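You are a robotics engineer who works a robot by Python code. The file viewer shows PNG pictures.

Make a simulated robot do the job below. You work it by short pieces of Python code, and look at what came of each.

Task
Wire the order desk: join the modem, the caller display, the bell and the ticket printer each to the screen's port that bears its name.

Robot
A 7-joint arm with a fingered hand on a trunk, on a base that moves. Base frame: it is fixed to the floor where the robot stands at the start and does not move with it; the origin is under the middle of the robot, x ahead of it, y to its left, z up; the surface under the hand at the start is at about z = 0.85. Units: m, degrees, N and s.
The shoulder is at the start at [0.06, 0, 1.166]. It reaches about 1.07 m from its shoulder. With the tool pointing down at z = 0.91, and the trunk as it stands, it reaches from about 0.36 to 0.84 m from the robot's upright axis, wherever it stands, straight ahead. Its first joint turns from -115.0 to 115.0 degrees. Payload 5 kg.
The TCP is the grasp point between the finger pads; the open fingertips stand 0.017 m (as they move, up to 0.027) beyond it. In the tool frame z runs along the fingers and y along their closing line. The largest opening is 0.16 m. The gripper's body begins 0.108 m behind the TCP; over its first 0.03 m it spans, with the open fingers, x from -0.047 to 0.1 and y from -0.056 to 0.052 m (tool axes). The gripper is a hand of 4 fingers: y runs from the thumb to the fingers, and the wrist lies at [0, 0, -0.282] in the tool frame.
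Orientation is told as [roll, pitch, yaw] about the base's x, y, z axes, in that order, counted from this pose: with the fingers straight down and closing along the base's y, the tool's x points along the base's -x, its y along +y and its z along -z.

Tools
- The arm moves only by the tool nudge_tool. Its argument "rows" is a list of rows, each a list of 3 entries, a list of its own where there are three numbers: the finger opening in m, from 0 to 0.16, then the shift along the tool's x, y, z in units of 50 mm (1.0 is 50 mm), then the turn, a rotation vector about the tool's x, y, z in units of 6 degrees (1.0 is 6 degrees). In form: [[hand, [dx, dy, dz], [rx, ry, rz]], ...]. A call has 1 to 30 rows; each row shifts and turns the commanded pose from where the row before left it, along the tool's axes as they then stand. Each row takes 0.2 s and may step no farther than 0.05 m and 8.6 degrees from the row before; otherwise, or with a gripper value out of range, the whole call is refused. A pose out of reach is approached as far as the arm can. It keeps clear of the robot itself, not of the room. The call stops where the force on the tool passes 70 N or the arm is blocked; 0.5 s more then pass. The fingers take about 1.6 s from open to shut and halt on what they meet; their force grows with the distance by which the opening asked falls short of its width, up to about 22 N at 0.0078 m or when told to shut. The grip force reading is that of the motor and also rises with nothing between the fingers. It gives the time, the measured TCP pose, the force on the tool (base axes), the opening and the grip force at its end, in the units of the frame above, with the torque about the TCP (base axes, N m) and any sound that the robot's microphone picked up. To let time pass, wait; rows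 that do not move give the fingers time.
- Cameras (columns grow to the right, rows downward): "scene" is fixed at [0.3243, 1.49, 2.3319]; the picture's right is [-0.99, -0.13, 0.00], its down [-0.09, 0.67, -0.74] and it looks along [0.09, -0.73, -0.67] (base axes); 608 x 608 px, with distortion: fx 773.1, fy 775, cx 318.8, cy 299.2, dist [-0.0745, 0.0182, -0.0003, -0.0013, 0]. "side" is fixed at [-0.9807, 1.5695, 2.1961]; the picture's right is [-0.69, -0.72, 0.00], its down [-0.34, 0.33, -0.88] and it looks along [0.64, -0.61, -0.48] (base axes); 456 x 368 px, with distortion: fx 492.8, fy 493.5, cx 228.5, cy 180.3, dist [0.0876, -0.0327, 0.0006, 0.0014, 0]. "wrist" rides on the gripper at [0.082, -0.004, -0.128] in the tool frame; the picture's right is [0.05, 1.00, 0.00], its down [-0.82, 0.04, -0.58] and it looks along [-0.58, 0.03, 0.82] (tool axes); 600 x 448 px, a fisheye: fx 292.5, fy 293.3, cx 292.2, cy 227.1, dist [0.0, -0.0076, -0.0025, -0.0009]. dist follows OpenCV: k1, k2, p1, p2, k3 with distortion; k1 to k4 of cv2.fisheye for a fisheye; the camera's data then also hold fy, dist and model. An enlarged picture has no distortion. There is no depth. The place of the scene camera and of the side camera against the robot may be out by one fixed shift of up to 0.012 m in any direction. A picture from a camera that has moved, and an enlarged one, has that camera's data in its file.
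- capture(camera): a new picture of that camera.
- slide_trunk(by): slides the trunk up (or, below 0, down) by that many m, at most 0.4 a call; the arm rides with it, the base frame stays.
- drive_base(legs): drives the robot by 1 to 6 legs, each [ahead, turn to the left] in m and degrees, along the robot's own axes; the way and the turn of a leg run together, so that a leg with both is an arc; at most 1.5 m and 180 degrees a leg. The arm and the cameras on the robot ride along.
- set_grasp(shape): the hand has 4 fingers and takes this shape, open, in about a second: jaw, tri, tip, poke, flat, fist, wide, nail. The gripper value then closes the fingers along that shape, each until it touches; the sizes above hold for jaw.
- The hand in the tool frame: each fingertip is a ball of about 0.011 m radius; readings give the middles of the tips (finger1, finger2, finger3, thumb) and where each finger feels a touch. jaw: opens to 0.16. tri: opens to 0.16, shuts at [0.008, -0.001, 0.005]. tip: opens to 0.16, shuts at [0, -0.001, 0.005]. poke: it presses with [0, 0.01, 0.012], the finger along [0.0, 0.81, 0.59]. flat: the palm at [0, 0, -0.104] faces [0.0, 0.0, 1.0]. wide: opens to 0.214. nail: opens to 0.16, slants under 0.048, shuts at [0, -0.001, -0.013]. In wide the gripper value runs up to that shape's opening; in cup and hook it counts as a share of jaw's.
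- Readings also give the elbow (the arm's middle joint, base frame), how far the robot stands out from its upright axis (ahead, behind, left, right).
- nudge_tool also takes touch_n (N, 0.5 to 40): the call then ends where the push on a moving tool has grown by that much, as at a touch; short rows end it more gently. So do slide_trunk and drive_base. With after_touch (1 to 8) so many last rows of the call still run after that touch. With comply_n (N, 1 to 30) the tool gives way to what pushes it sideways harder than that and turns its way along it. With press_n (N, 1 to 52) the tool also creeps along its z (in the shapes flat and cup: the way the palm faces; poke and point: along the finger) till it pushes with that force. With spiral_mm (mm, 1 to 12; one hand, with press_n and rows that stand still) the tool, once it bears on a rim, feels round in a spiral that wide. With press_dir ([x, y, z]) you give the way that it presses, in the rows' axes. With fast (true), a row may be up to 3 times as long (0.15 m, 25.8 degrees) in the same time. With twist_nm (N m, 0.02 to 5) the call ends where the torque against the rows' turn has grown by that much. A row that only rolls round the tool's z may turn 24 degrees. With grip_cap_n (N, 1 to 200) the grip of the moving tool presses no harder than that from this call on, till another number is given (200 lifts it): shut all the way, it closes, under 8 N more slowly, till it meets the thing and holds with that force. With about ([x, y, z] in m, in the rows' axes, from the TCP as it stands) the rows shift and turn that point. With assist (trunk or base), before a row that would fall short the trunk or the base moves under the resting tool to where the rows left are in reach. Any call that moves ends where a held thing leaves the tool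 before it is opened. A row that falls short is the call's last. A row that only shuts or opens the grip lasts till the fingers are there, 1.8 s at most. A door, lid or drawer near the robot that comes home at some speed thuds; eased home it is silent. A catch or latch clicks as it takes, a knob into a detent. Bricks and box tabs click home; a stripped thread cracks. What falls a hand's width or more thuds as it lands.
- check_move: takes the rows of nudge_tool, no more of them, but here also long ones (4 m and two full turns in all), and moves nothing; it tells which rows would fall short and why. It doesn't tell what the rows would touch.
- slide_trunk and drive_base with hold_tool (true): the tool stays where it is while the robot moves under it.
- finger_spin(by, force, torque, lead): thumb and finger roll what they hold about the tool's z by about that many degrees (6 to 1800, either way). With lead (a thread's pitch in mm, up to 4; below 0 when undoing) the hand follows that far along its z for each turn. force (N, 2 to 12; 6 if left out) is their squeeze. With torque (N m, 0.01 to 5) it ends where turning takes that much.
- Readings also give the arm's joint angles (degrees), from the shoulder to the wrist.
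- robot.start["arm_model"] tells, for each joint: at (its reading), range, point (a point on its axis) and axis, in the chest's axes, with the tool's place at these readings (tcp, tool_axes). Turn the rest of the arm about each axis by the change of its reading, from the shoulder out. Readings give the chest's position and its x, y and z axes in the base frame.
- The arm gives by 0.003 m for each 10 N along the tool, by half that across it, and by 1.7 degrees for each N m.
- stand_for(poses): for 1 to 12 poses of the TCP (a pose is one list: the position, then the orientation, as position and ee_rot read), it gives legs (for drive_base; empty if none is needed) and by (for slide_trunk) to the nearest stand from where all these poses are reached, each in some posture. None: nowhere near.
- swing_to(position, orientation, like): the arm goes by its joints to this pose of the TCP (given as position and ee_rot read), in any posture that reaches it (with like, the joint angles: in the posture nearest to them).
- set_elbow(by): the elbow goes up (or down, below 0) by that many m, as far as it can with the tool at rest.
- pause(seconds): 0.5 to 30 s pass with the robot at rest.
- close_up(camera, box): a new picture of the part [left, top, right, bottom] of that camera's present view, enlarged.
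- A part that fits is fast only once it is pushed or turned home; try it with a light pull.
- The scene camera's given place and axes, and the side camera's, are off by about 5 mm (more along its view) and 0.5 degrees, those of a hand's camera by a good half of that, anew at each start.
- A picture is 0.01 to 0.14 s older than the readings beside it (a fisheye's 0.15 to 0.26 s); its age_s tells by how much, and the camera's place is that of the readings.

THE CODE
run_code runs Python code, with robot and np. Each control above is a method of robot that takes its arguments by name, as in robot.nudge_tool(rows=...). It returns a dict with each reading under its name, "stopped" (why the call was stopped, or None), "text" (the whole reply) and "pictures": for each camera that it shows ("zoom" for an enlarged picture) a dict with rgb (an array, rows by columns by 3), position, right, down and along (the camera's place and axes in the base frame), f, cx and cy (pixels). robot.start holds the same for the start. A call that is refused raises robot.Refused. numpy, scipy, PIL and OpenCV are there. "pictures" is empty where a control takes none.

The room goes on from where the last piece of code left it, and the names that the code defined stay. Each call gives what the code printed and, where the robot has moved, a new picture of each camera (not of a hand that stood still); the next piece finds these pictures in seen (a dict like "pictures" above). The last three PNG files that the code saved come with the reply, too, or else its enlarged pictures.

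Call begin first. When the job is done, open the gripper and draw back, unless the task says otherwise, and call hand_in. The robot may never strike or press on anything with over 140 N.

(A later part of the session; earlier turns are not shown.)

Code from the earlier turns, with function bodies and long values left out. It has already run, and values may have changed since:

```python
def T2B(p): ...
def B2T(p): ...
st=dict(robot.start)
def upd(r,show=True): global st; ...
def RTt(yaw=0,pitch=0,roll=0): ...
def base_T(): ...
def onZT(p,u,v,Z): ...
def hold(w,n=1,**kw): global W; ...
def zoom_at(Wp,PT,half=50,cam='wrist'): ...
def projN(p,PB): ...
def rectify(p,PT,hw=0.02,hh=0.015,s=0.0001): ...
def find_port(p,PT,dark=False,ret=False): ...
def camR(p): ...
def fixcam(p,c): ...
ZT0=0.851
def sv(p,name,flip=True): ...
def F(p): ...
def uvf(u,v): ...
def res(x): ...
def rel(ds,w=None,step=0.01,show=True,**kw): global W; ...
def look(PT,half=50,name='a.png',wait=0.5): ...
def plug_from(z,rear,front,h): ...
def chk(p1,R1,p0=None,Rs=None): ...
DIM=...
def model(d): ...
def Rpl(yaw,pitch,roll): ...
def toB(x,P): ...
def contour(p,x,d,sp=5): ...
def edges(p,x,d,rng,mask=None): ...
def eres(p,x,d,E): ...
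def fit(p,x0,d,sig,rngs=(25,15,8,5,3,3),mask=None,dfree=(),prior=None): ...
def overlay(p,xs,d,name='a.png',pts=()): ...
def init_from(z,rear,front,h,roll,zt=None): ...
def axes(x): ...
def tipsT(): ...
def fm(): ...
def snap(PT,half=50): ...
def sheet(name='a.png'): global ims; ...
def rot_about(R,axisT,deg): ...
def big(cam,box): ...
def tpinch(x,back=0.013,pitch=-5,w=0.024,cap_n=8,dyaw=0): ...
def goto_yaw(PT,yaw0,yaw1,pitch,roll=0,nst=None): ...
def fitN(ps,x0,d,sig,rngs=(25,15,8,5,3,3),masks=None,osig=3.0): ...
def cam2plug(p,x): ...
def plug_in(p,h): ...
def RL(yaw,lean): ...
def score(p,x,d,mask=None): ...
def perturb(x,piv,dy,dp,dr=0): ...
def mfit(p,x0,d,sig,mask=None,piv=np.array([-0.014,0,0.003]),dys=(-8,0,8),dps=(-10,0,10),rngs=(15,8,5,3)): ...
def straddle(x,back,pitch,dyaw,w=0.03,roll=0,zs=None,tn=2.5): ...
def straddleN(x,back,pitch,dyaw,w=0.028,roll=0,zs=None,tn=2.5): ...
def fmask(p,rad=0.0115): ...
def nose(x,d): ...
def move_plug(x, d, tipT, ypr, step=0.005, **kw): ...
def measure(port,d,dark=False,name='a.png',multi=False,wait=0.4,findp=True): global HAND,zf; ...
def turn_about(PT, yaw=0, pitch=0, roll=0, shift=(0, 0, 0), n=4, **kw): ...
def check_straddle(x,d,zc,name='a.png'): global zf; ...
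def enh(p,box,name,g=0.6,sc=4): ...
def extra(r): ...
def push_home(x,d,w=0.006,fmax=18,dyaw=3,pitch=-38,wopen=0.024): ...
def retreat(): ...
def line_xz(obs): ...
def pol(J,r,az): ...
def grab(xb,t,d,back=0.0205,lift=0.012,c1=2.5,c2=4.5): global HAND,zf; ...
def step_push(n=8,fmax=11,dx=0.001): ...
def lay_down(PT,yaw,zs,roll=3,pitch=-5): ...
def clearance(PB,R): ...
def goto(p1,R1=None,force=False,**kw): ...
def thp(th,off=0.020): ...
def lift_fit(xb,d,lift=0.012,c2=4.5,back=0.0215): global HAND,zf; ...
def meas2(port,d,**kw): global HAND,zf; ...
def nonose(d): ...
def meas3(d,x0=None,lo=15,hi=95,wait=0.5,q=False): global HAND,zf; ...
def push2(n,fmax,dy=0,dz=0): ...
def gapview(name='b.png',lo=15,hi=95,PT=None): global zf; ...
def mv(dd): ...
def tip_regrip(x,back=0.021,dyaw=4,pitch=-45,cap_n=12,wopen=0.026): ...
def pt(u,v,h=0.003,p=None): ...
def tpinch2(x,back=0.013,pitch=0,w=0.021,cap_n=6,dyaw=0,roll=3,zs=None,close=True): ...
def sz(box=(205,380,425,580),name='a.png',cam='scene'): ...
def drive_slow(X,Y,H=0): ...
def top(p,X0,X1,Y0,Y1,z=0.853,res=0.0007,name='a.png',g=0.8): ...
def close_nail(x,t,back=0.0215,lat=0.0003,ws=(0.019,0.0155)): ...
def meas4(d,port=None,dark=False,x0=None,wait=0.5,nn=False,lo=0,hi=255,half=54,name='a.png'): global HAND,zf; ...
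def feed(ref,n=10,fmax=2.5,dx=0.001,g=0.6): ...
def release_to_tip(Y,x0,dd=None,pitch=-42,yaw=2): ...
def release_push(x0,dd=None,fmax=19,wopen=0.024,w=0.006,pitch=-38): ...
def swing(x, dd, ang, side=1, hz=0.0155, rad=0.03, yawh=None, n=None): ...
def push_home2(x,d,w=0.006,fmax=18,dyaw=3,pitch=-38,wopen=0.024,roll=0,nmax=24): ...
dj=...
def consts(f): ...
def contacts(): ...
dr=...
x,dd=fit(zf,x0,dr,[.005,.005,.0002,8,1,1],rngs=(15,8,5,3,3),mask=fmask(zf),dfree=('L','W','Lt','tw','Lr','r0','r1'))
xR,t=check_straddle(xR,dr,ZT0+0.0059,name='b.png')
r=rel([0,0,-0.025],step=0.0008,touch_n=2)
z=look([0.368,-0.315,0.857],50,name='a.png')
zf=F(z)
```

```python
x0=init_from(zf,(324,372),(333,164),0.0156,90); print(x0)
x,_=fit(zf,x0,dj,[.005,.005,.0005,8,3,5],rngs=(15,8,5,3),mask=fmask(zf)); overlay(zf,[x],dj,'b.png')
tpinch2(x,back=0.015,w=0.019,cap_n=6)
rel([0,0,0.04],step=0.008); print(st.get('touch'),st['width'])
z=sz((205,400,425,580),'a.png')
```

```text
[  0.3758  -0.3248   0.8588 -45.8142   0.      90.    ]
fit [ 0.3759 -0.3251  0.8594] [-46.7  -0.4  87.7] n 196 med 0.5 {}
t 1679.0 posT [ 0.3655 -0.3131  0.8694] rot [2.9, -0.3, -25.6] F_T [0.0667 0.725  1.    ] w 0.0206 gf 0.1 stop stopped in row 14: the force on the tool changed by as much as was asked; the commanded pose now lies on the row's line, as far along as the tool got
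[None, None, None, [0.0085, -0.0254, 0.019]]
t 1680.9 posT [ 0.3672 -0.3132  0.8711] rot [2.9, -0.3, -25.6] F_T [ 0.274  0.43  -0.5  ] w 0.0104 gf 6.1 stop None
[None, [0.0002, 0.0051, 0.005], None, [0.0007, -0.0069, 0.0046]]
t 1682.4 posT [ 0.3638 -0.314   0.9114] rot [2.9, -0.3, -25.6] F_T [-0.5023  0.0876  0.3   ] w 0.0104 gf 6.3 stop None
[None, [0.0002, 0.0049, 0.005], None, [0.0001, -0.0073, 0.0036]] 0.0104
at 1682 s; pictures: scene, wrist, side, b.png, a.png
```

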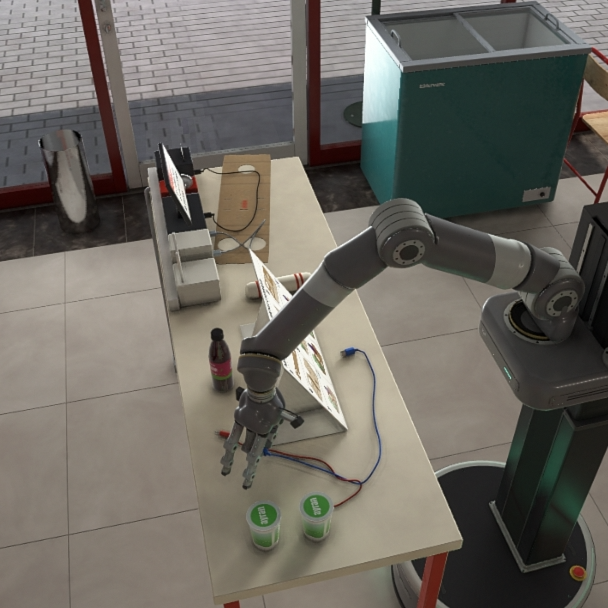

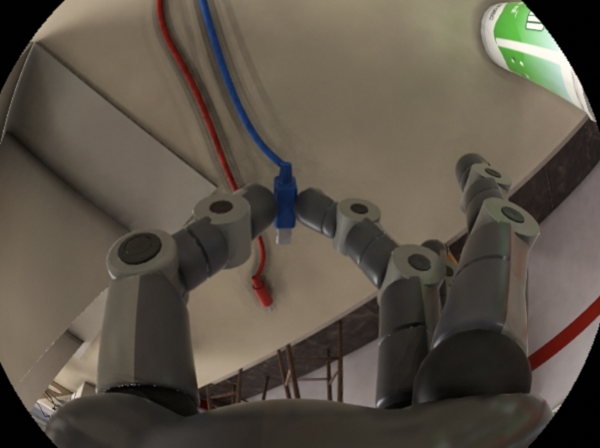

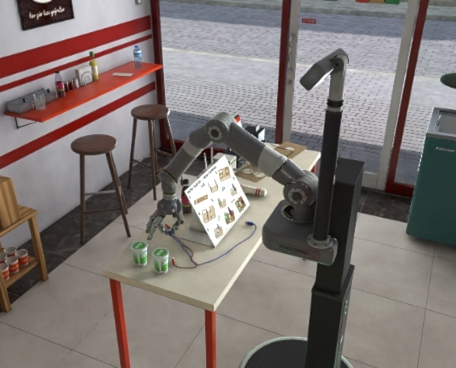

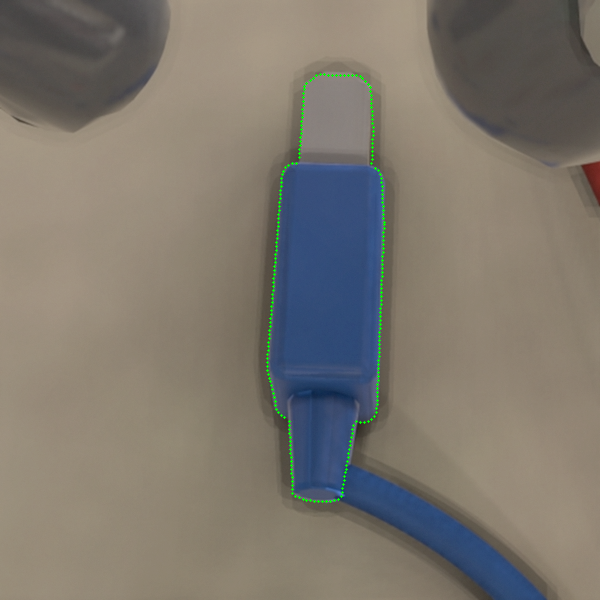

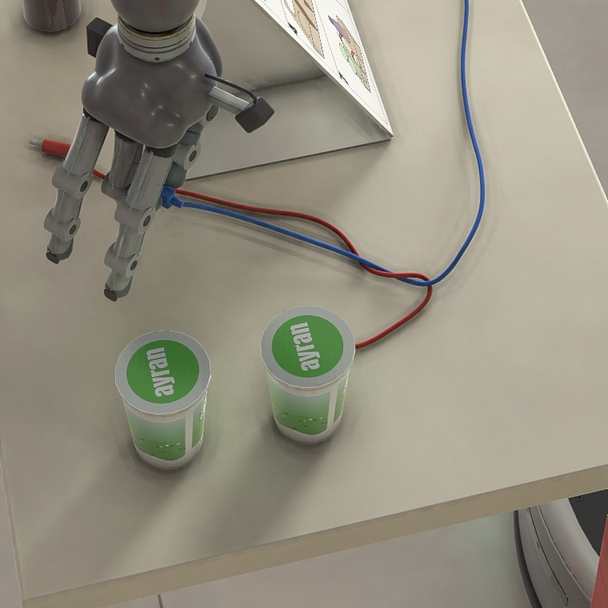

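```python
goto(T2B([0.33,-0.285,0.965]),RTt(-45,0,3),step=0.012,show=False)
goto(T2B([0.26,-0.26,1.01]),RTt(-45,0,3),step=0.012,show=False)
goto(T2B([0.18,-0.26,1.02]),RTt(-45,0,3),step=0.012)
upd(robot.pause(seconds=0.5),False); z=sz((255,400,425,560),'b.png')
goto(T2B([0.12,-0.28,1.0]),RTt(-45,0,3),step=0.012)
upd(robot.pause(seconds=0.5),False); z=sz((255,400,425,560),'a.png')
```

```text
t 1688.0 posT [ 0.1816 -0.2595  1.0203] rot [2.7, -0.3, -23.8] F_T [ 0.0836 -0.8905 -0.3   ] w 0.0104 gf 6.5 stop None
t 1690.1 posT [ 0.1184 -0.2799  0.9998] rot [3.1, -0.2, -23.9] F_T [-0.7707 -0.8809 -0.5   ] w 0.0104 gf 5.7 stop None
at 1691 s; pictures: scene, wrist, side, b.png, a.png
```

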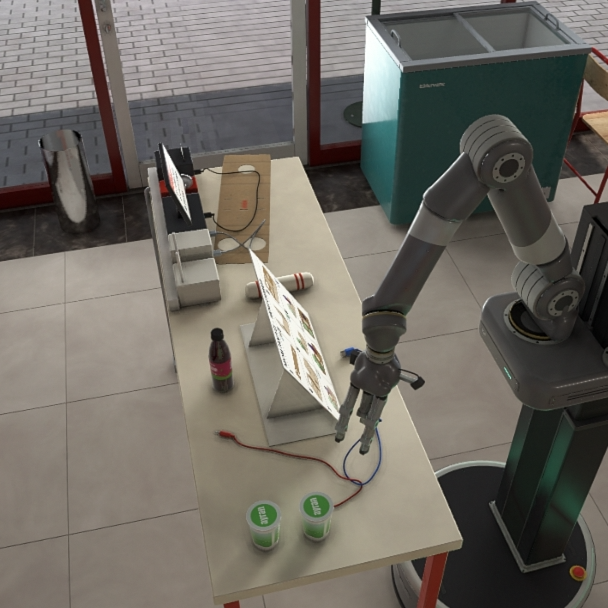

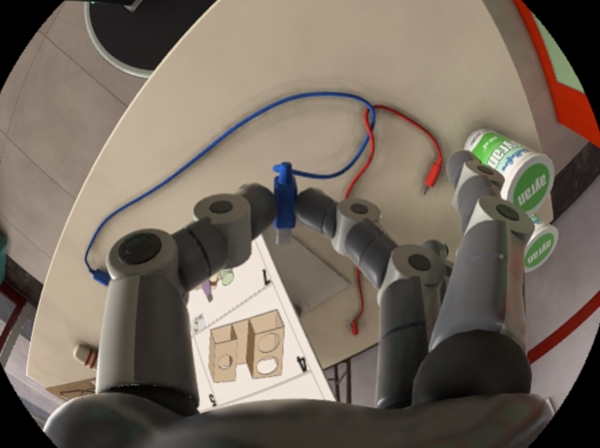

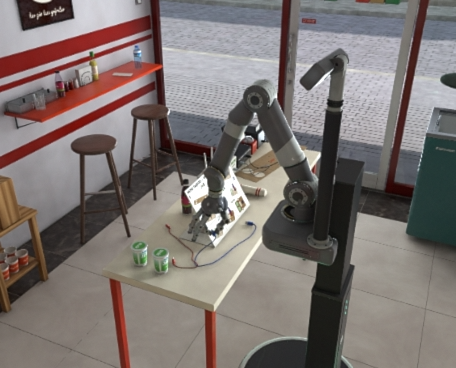

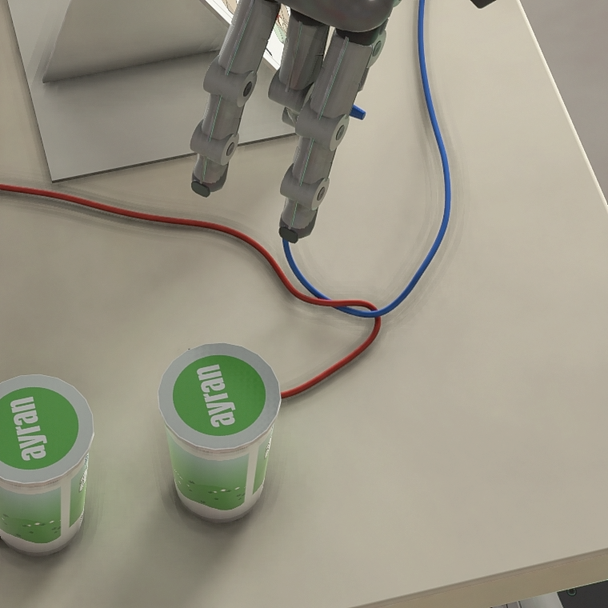

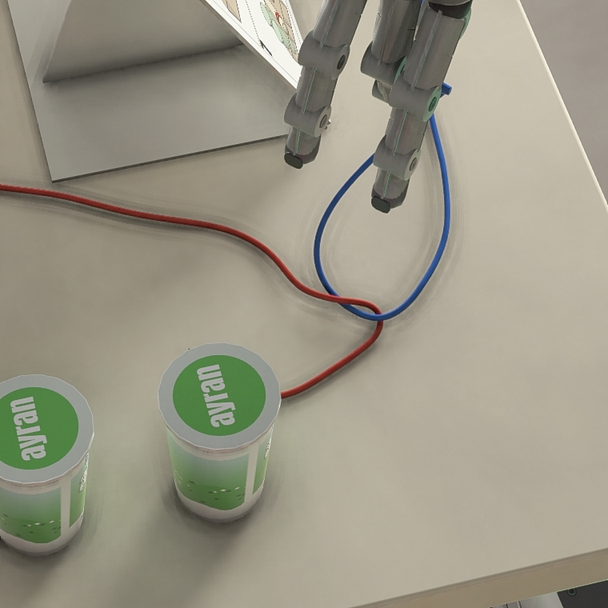

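```python
goto(T2B([0.11,-0.27,1.10]),RTt(-45,0,3),step=0.012)
upd(robot.pause(seconds=0.5),False); z=sz((255,380,425,550),'b.png')
goto(T2B([0.11,-0.27,1.19]),RTt(-45,0,3),step=0.012)
upd(robot.pause(seconds=0.5),False); z=sz((255,380,425,550),'a.png')
```

```text
t 1692.9 posT [ 0.1116 -0.2711  1.099 ] rot [3.1, -0.2, -23.9] F_T [ 0.3368 -0.2379  0.2   ] w 0.0104 gf 6.1 stop None
t 1695.6 posT [ 0.1084 -0.2698  1.1915] rot [3.2, -0.1, -23.9] F_T [-0.6413 -0.8238  0.1   ] w 0.0104 gf 5.9 stop None
at 1696 s; pictures: scene, wrist, side, b.png, a.png
```

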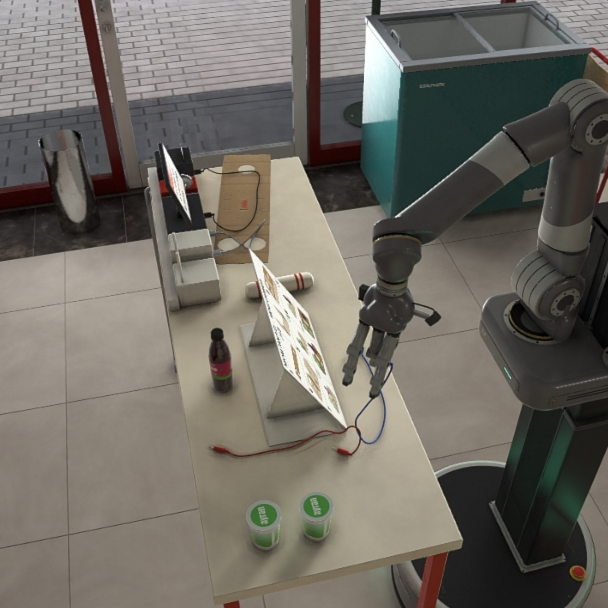

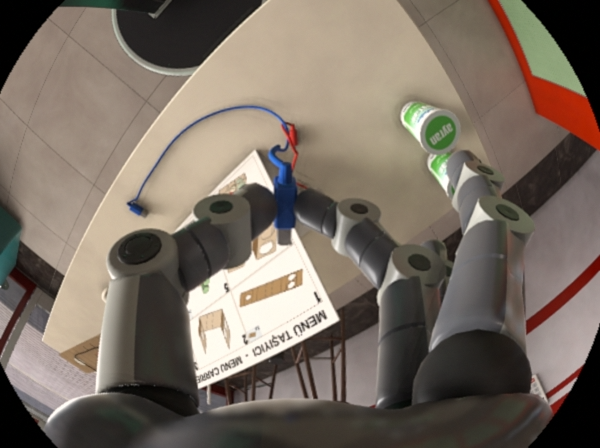

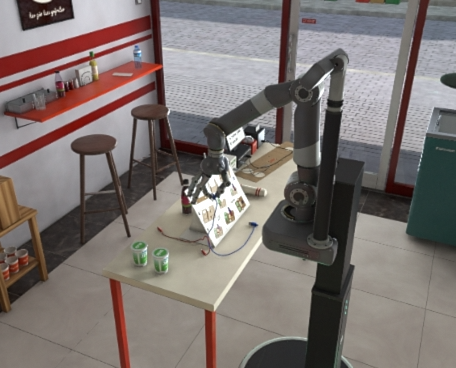

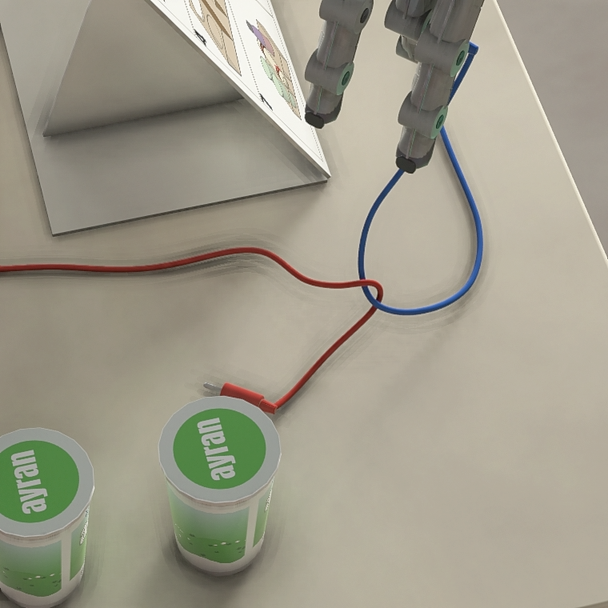

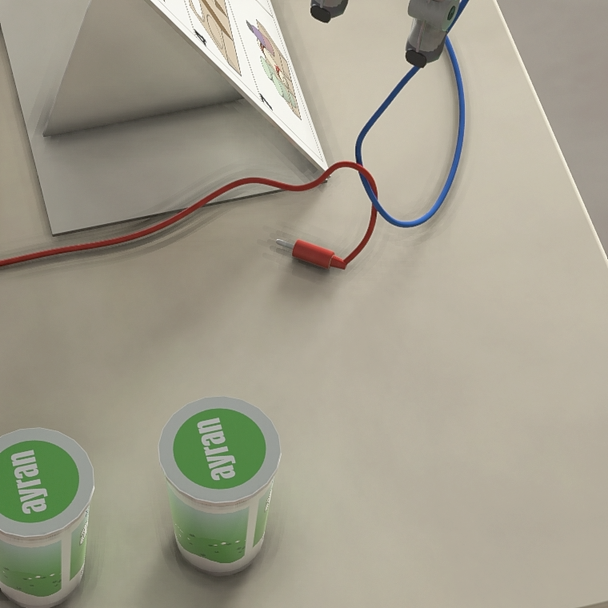

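```python
goto(T2B([0.11,-0.25,1.26]),RTt(-45,0,3),step=0.01)
upd(robot.pause(seconds=1),False); z=sz((200,340,420,520),'b.png')
z=sz((150,190,270,290),'c.png',cam='side')
```

```text
t 1698.2 posT [ 0.1092 -0.2492  1.2585] rot [2.9, 0.1, -23.2] F_T [-0.0932  0.0362 -0.3   ] w 0.0104 gf 5.6 stop None
at 1699 s; pictures: scene, wrist, side, b.png, c.png
```

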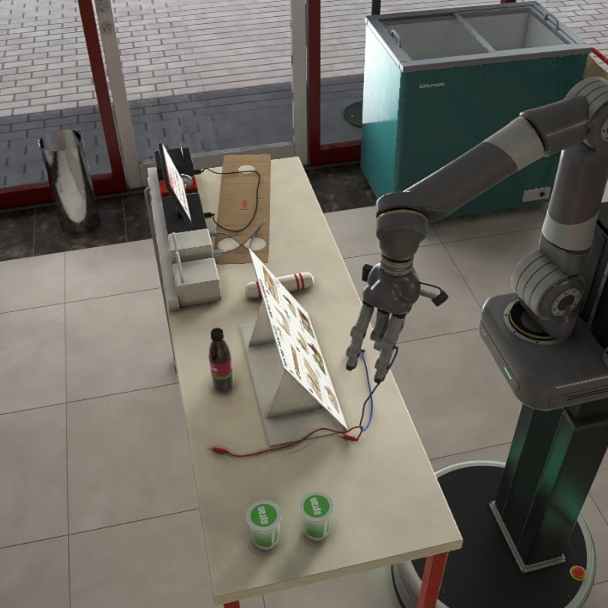

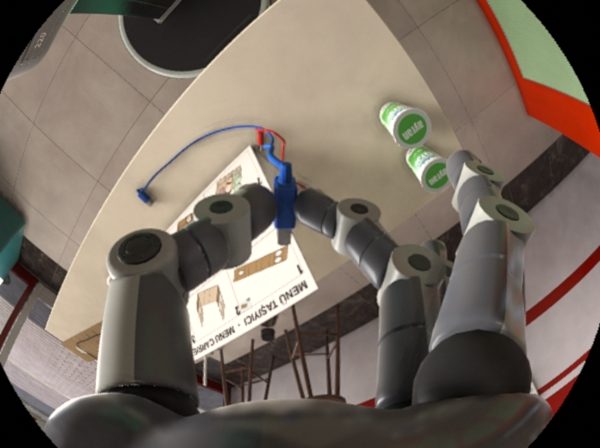

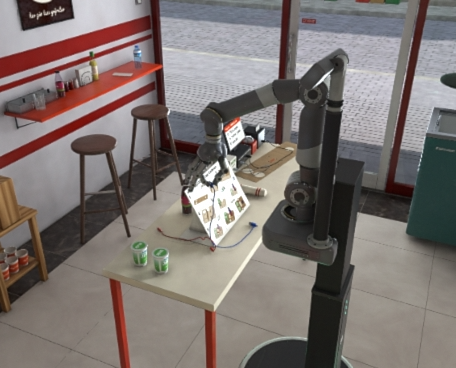

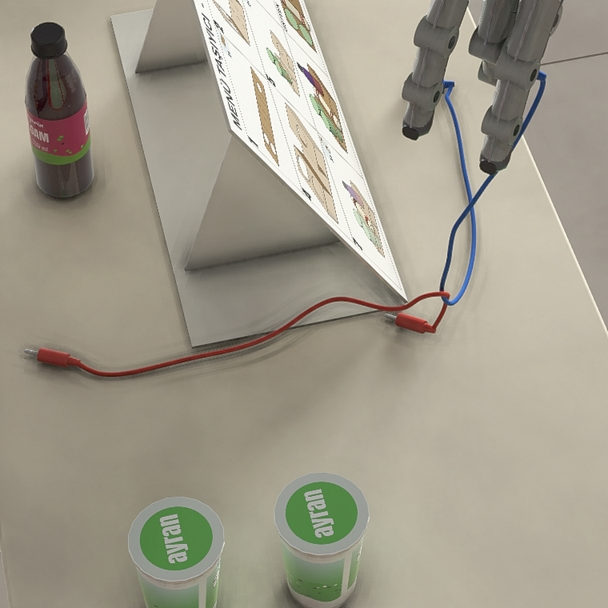

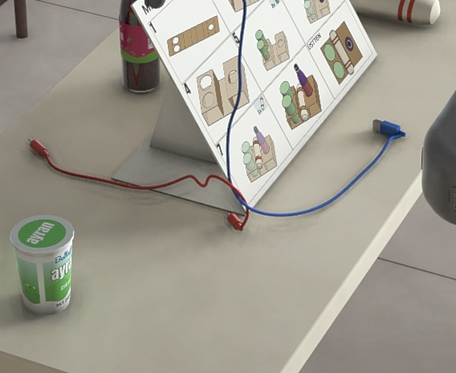

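```python
goto(T2B([0.09,-0.33,1.31]),RTt(-45,0,3),step=0.01)
upd(robot.pause(seconds=1),False); z=sz((200,340,420,520),'b.png')
z=sz((180,200,270,280),'c.png',cam='side')
```

```text
t 1701.6 posT [ 0.0916 -0.3303  1.3107] rot [3.0, 0.1, -24.1] F_T [ 0.3577 -0.4605 -0.4   ] w 0.0104 gf 5.9 stop None
at 1703 s; pictures: scene, wrist, side, b.png, c.png
```

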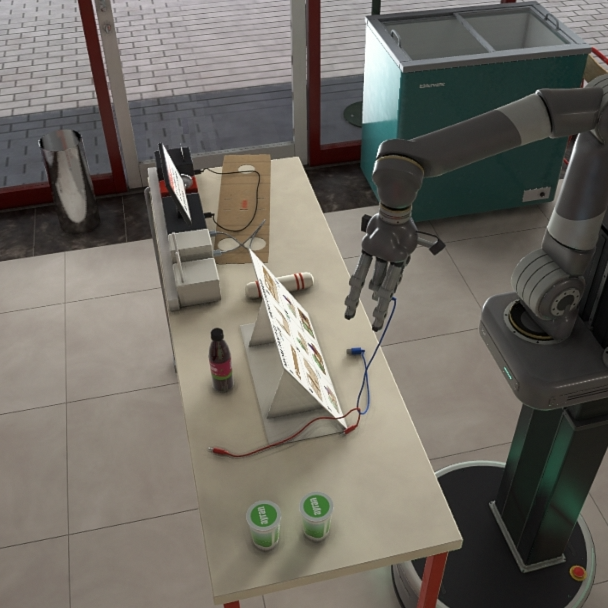

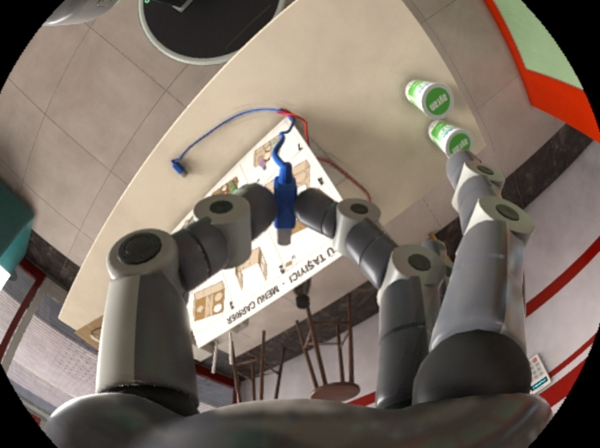

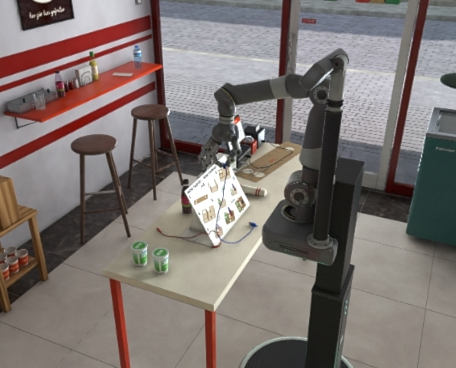

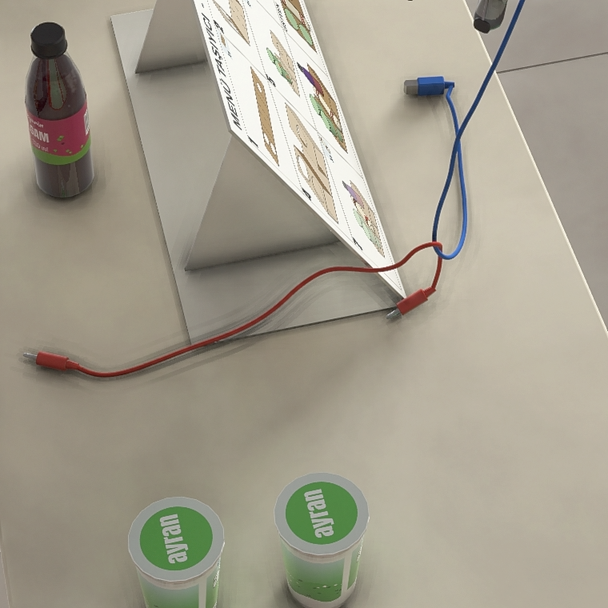

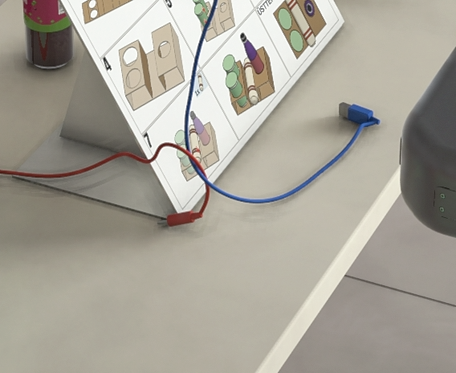

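```python
goto(T2B([0.08,-0.41,1.36]),RTt(-45,0,3),step=0.01)
upd(robot.pause(seconds=1),False); z=sz((200,320,420,500),'b.png')
z=sz((180,190,270,270),'c.png',cam='side')
```

```text
t 1705.2 posT [ 0.0795 -0.4088  1.3606] rot [2.9, 0.0, -24.1] F_T [-0.2017 -0.2435  0.3   ] w 0.0104 gf 5.7 stop None
at 1706 s; pictures: scene, wrist, side, b.png, c.png
```

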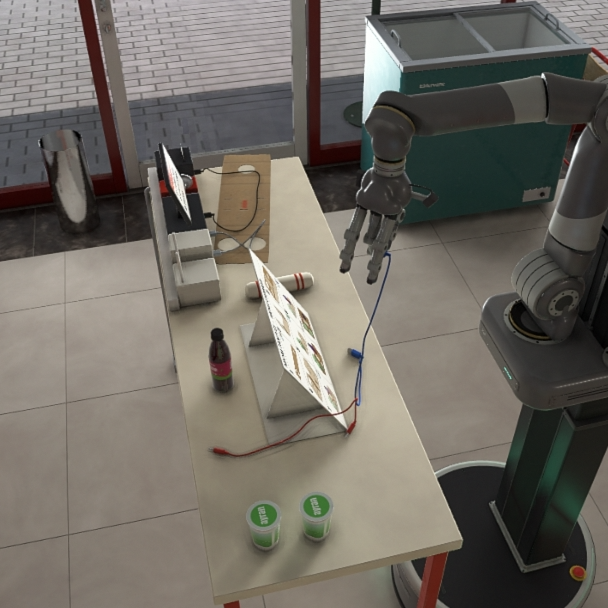

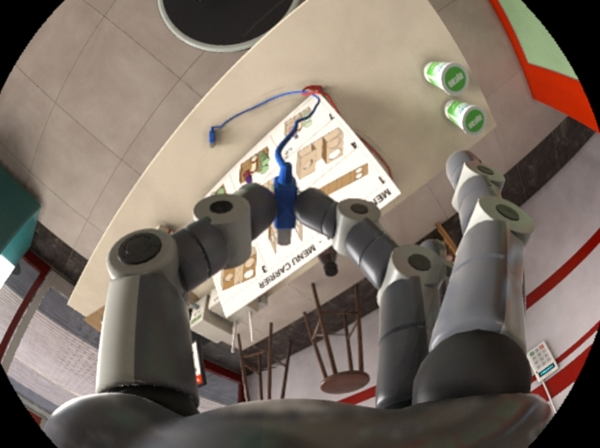

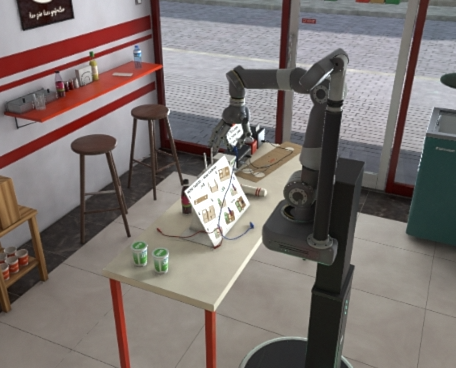

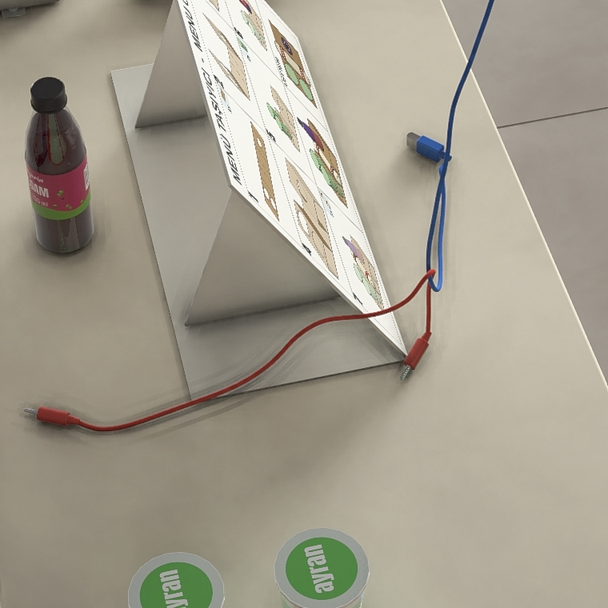

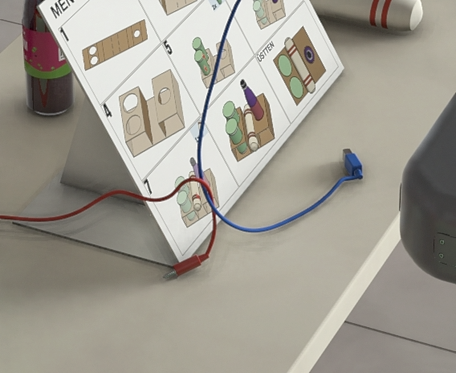

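```python
goto(T2B([0.08,-0.47,1.42]),RTt(-45,0,3),step=0.01)
upd(robot.pause(seconds=1),False); z=sz((200,320,420,500),'b.png')
z=sz((180,190,270,270),'c.png',cam='side')
```

```text
t 1708.4 posT [ 0.0834 -0.4705  1.4186] rot [3.2, 0.1, -23.8] F_T [ 0.3368 -0.2379  0.5   ] w 0.0104 gf 5.8 stop None
at 1709 s; pictures: scene, wrist, side, b.png, c.png
```

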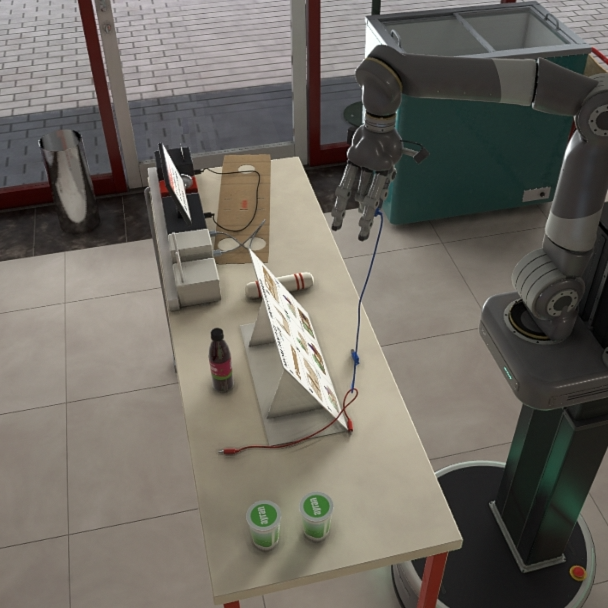

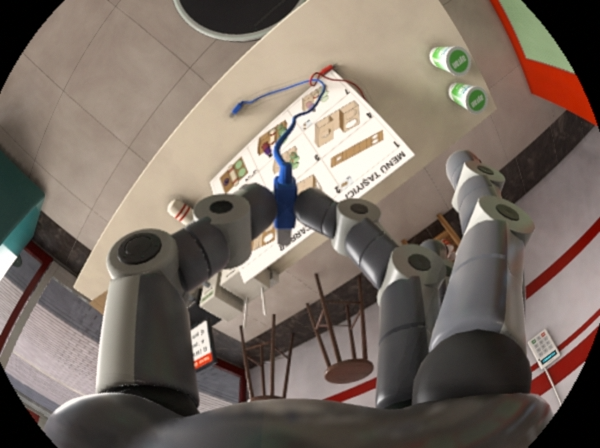

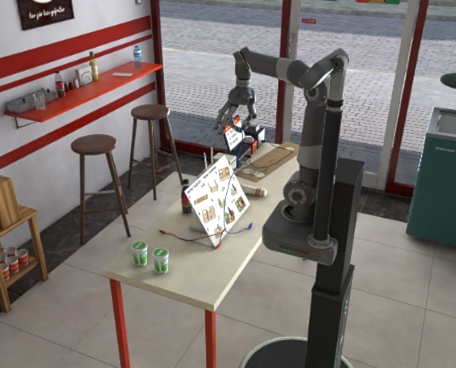

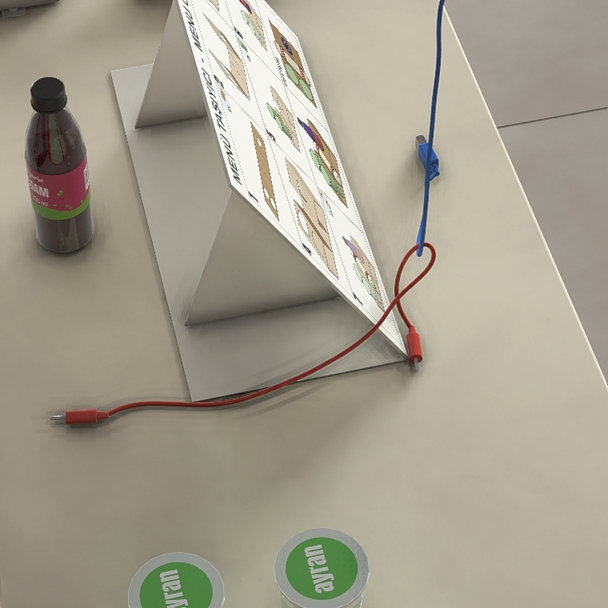

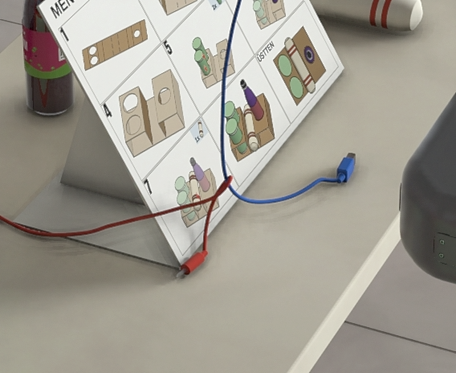

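```python
r=upd(robot.slide_trunk(by=0.05)); 
goto(T2B([0.09,-0.46,1.50]),RTt(-45,0,3),step=0.008)
upd(robot.pause(seconds=1),False); z=sz((200,320,420,500),'b.png')
z=sz((180,190,270,270),'c.png',cam='side')
```

```text
t 1710.7 posT [ 0.0818 -0.4714  1.4693] rot [3.0, 0.1, -23.8] F_T [ 0.1865 -0.0723 -0.4   ] w 0.0104 gf 6.2 stop None
t 1712.1 posT [ 0.0896 -0.4591  1.5004] rot [3.0, 0.0, -23.7] F_T [ 0.0627 -0.6679  0.    ] w 0.0104 gf 6.0 stop None
at 1713 s; pictures: scene, wrist, side, b.png, c.png
```

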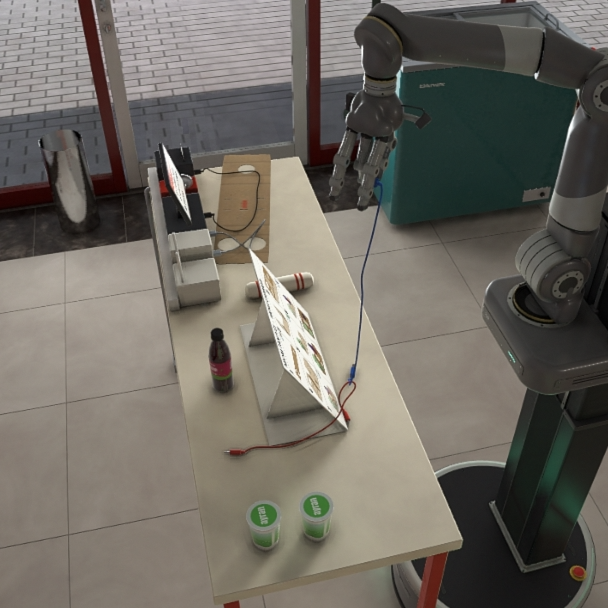

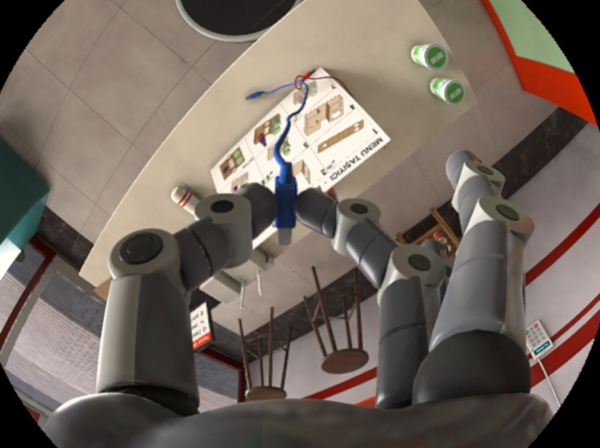

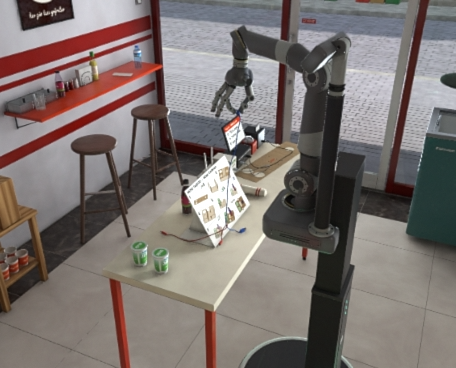

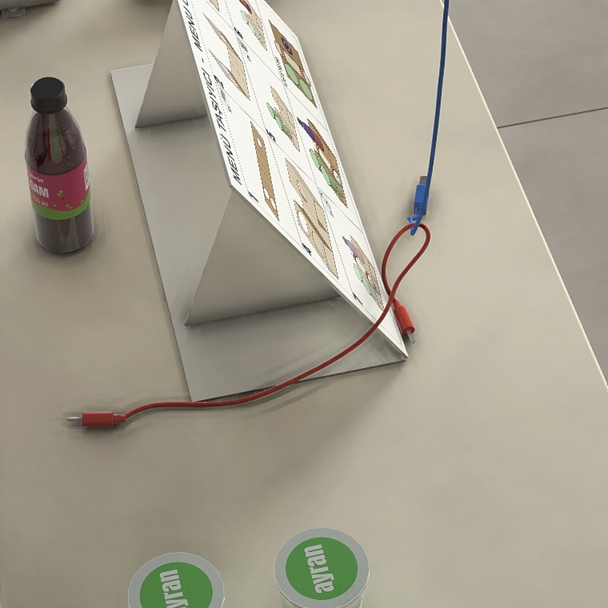

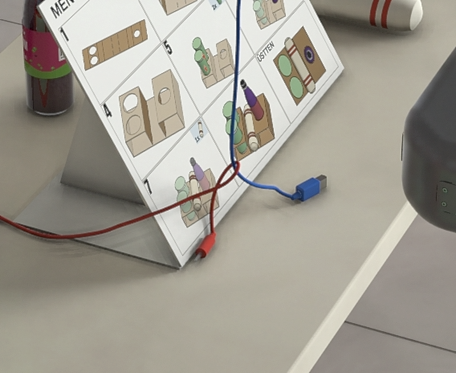

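```python
goto(T2B([0.10,-0.43,1.56]),RTt(-45,0,3),step=0.006)
upd(robot.pause(seconds=1),False); z=sz((290,340,400,450),'a.png')
goto(T2B([0.11,-0.40,1.60]),RTt(-45,0,3),step=0.006)
upd(robot.pause(seconds=1),False); z=sz((290,340,400,450),'b.png')
z=sz((180,190,270,270),'c.png',cam='side')
```

```text
t 1716.0 posT [ 0.1007 -0.4298  1.5588] rot [3.0, 0.0, -23.8] F_T [-0.1503  0.1656  0.1   ] w 0.0088 gf 6.1 stop None
t 1719.7 posT [ 0.11   -0.3997  1.6005] rot [3.0, 0.0, -23.7] F_T [ 0.156 -0.704  0.   ] w 0.0083 gf 6.1 stop None
at 1721 s; pictures: scene, wrist, side, a.png, b.png, c.png
```

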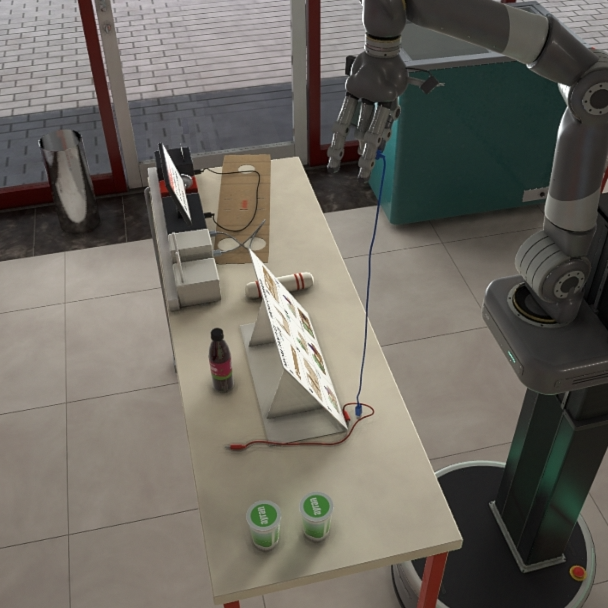

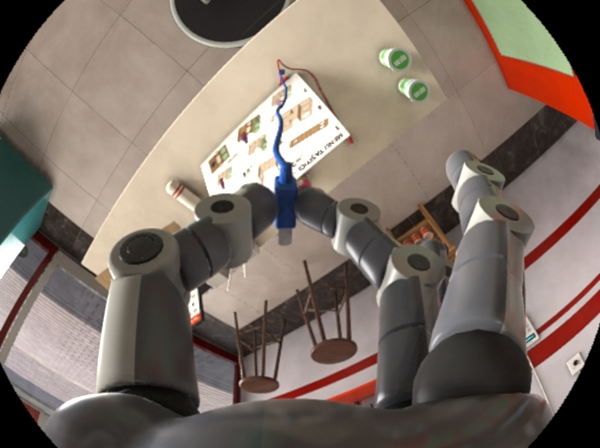

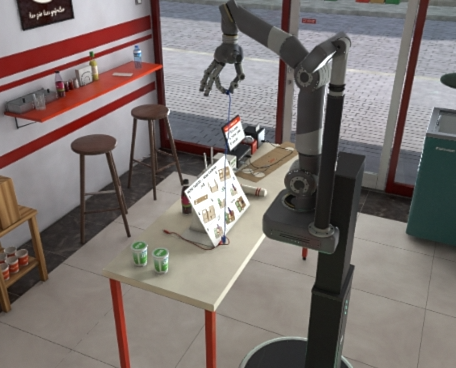

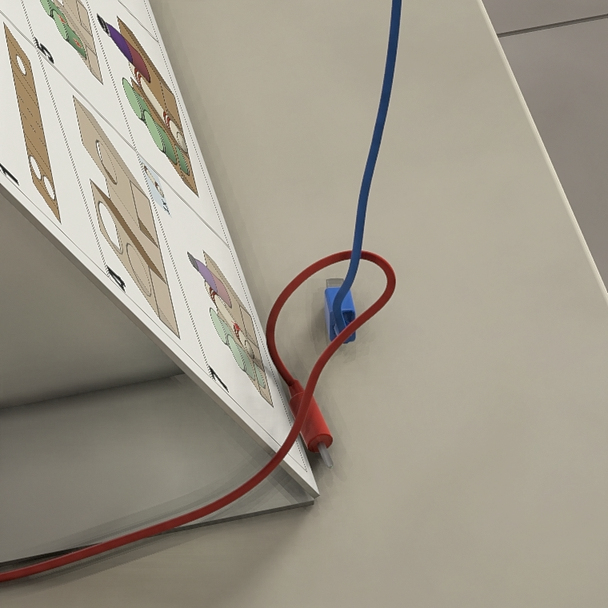

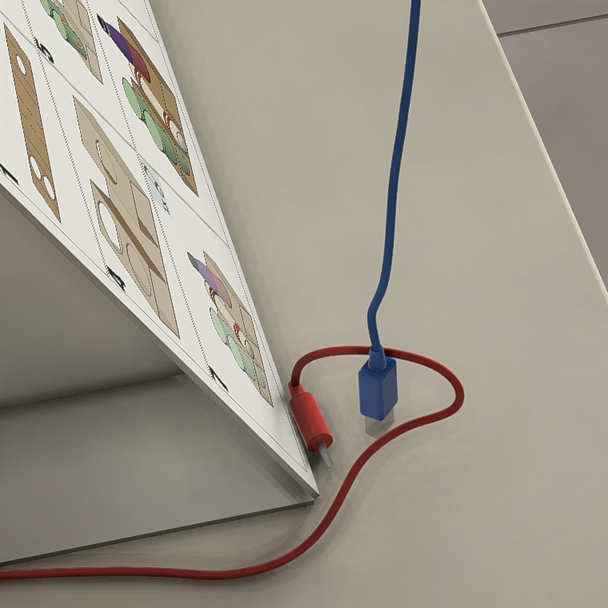

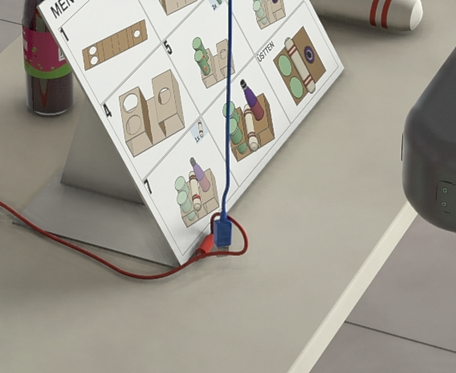

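```python
goto(T2B([0.10,-0.39,1.67]),RTt(-45,0,3),step=0.008)
goto(T2B([0.10,-0.33,1.67]),RTt(0,0,3),step=0.008,astep=3)
upd(robot.pause(seconds=2),False); print(st['width'],st.get('touch'),base_T())
z=look(B2T(st['position'])-[0.005,0,0.005],55,name='a.png')
z=sz((150,150,300,280),'c.png',cam='side')
```

```text
t 1723.1 posT [ 0.0996 -0.3879  1.6708] rot [3.1, -0.2, -23.6] F_T [0.274 0.43  0.   ] w 0.0083 gf 6.1 stop None
t 1726.5 posT [ 0.1004 -0.3352  1.6666] rot [2.9, -0.4, 18.2] F_T [-0.8086  0.9572 -0.5   ] w 0.0083 gf 6.0 stop None
  !! MISS 0.0062 3.0 chest axes: [[0.9262, 0.377, 0.0], [-0.377, 0.9262, -0.0002], [-0.0001, 0.0002, 1.0]] [-42.1, -3.2, -47.4, 63.4, -74.5, 164.9, -166.2]
0.0083 [None, [-0.0005, 0.0062, 0.0055], None, [0.0001, -0.0056, 0.005]] (np.float64(-0.31094874388619154), np.float64(-0.2986658645972111), 0.8000000000000007)
at 1729 s; pictures: scene, wrist, side, a.png, c.png
```

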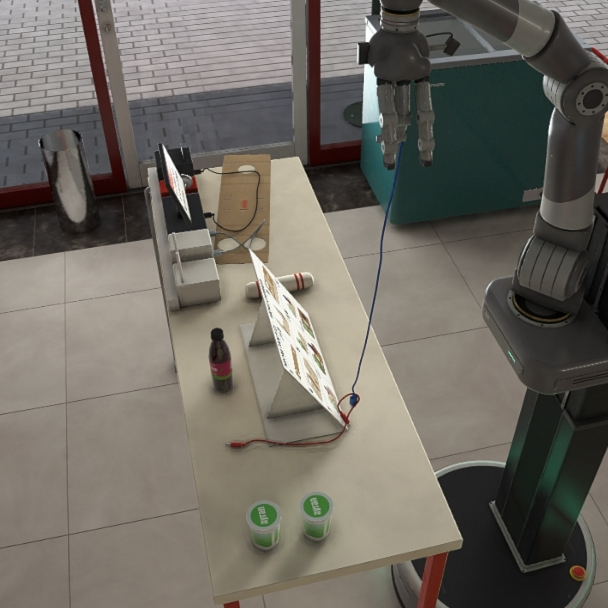

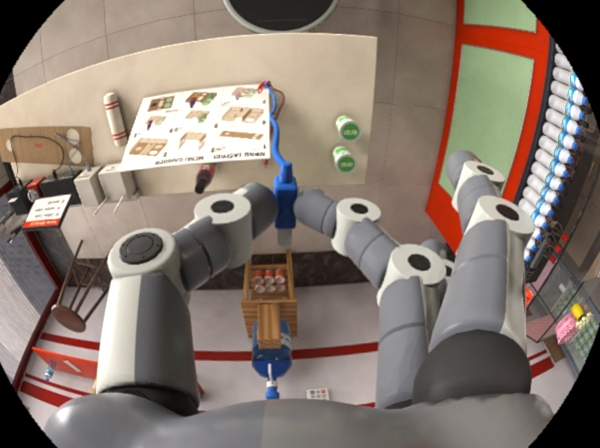

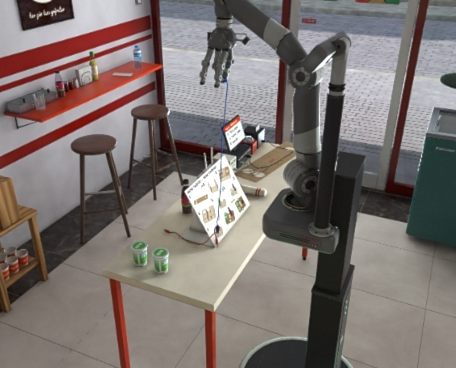

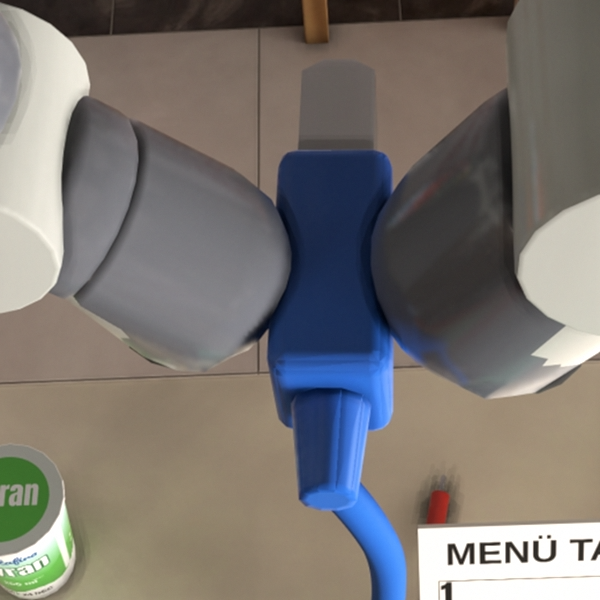

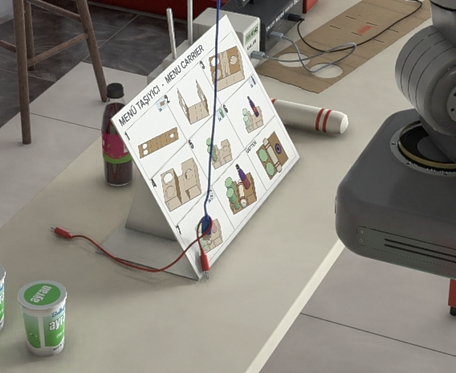

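```python
z=sz((310,370,390,450),'a.png')
z=sz((190,205,250,255),'c.png',cam='side')
```

```text
at 1729 s; pictures: a.png, c.png
```

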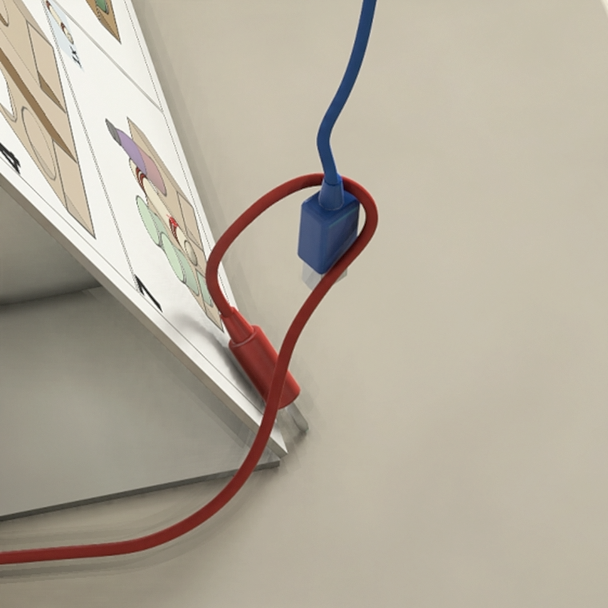

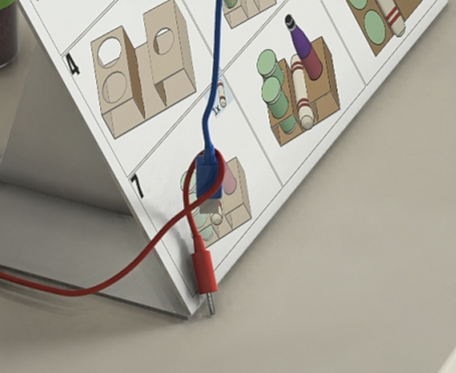

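```python
goto(T2B([0.10,-0.36,1.64]),RTt(-40,0,3),step=0.008,astep=3)
goto(T2B([0.11,-0.35,1.59]),RTt(-40,0,3),step=0.006,astep=3)
upd(robot.pause(seconds=1),False)
z=sz((310,380,390,460),'a.png')
goto(T2B([0.11,-0.31,1.59]),RTt(-40,0,3),step=0.006,astep=3)
upd(robot.pause(seconds=1),False)
z=sz((310,380,390,460),'b.png')
z=sz((190,215,250,265),'c.png',cam='side')
```

```text
t 1731.9 posT [ 0.0994 -0.3592  1.6384] rot [2.9, 0.0, -18.6] F_T [ 0.135  -0.4814 -1.    ] w 0.0097 gf 5.7 stop None
t 1734.3 posT [ 0.1065 -0.3501  1.5912] rot [2.9, 0.0, -18.8] F_T [ 0.3729 -0.1446  0.    ] w 0.0092 gf 5.8 stop None
t 1737.2 posT [ 0.1123 -0.311   1.5906] rot [2.8, 0.0, -18.9] F_T [ 0.7916  0.6583 -0.3   ] w 0.0092 gf 6.6 stop None
at 1738 s; pictures: scene, wrist, side, a.png, b.png, c.png
```

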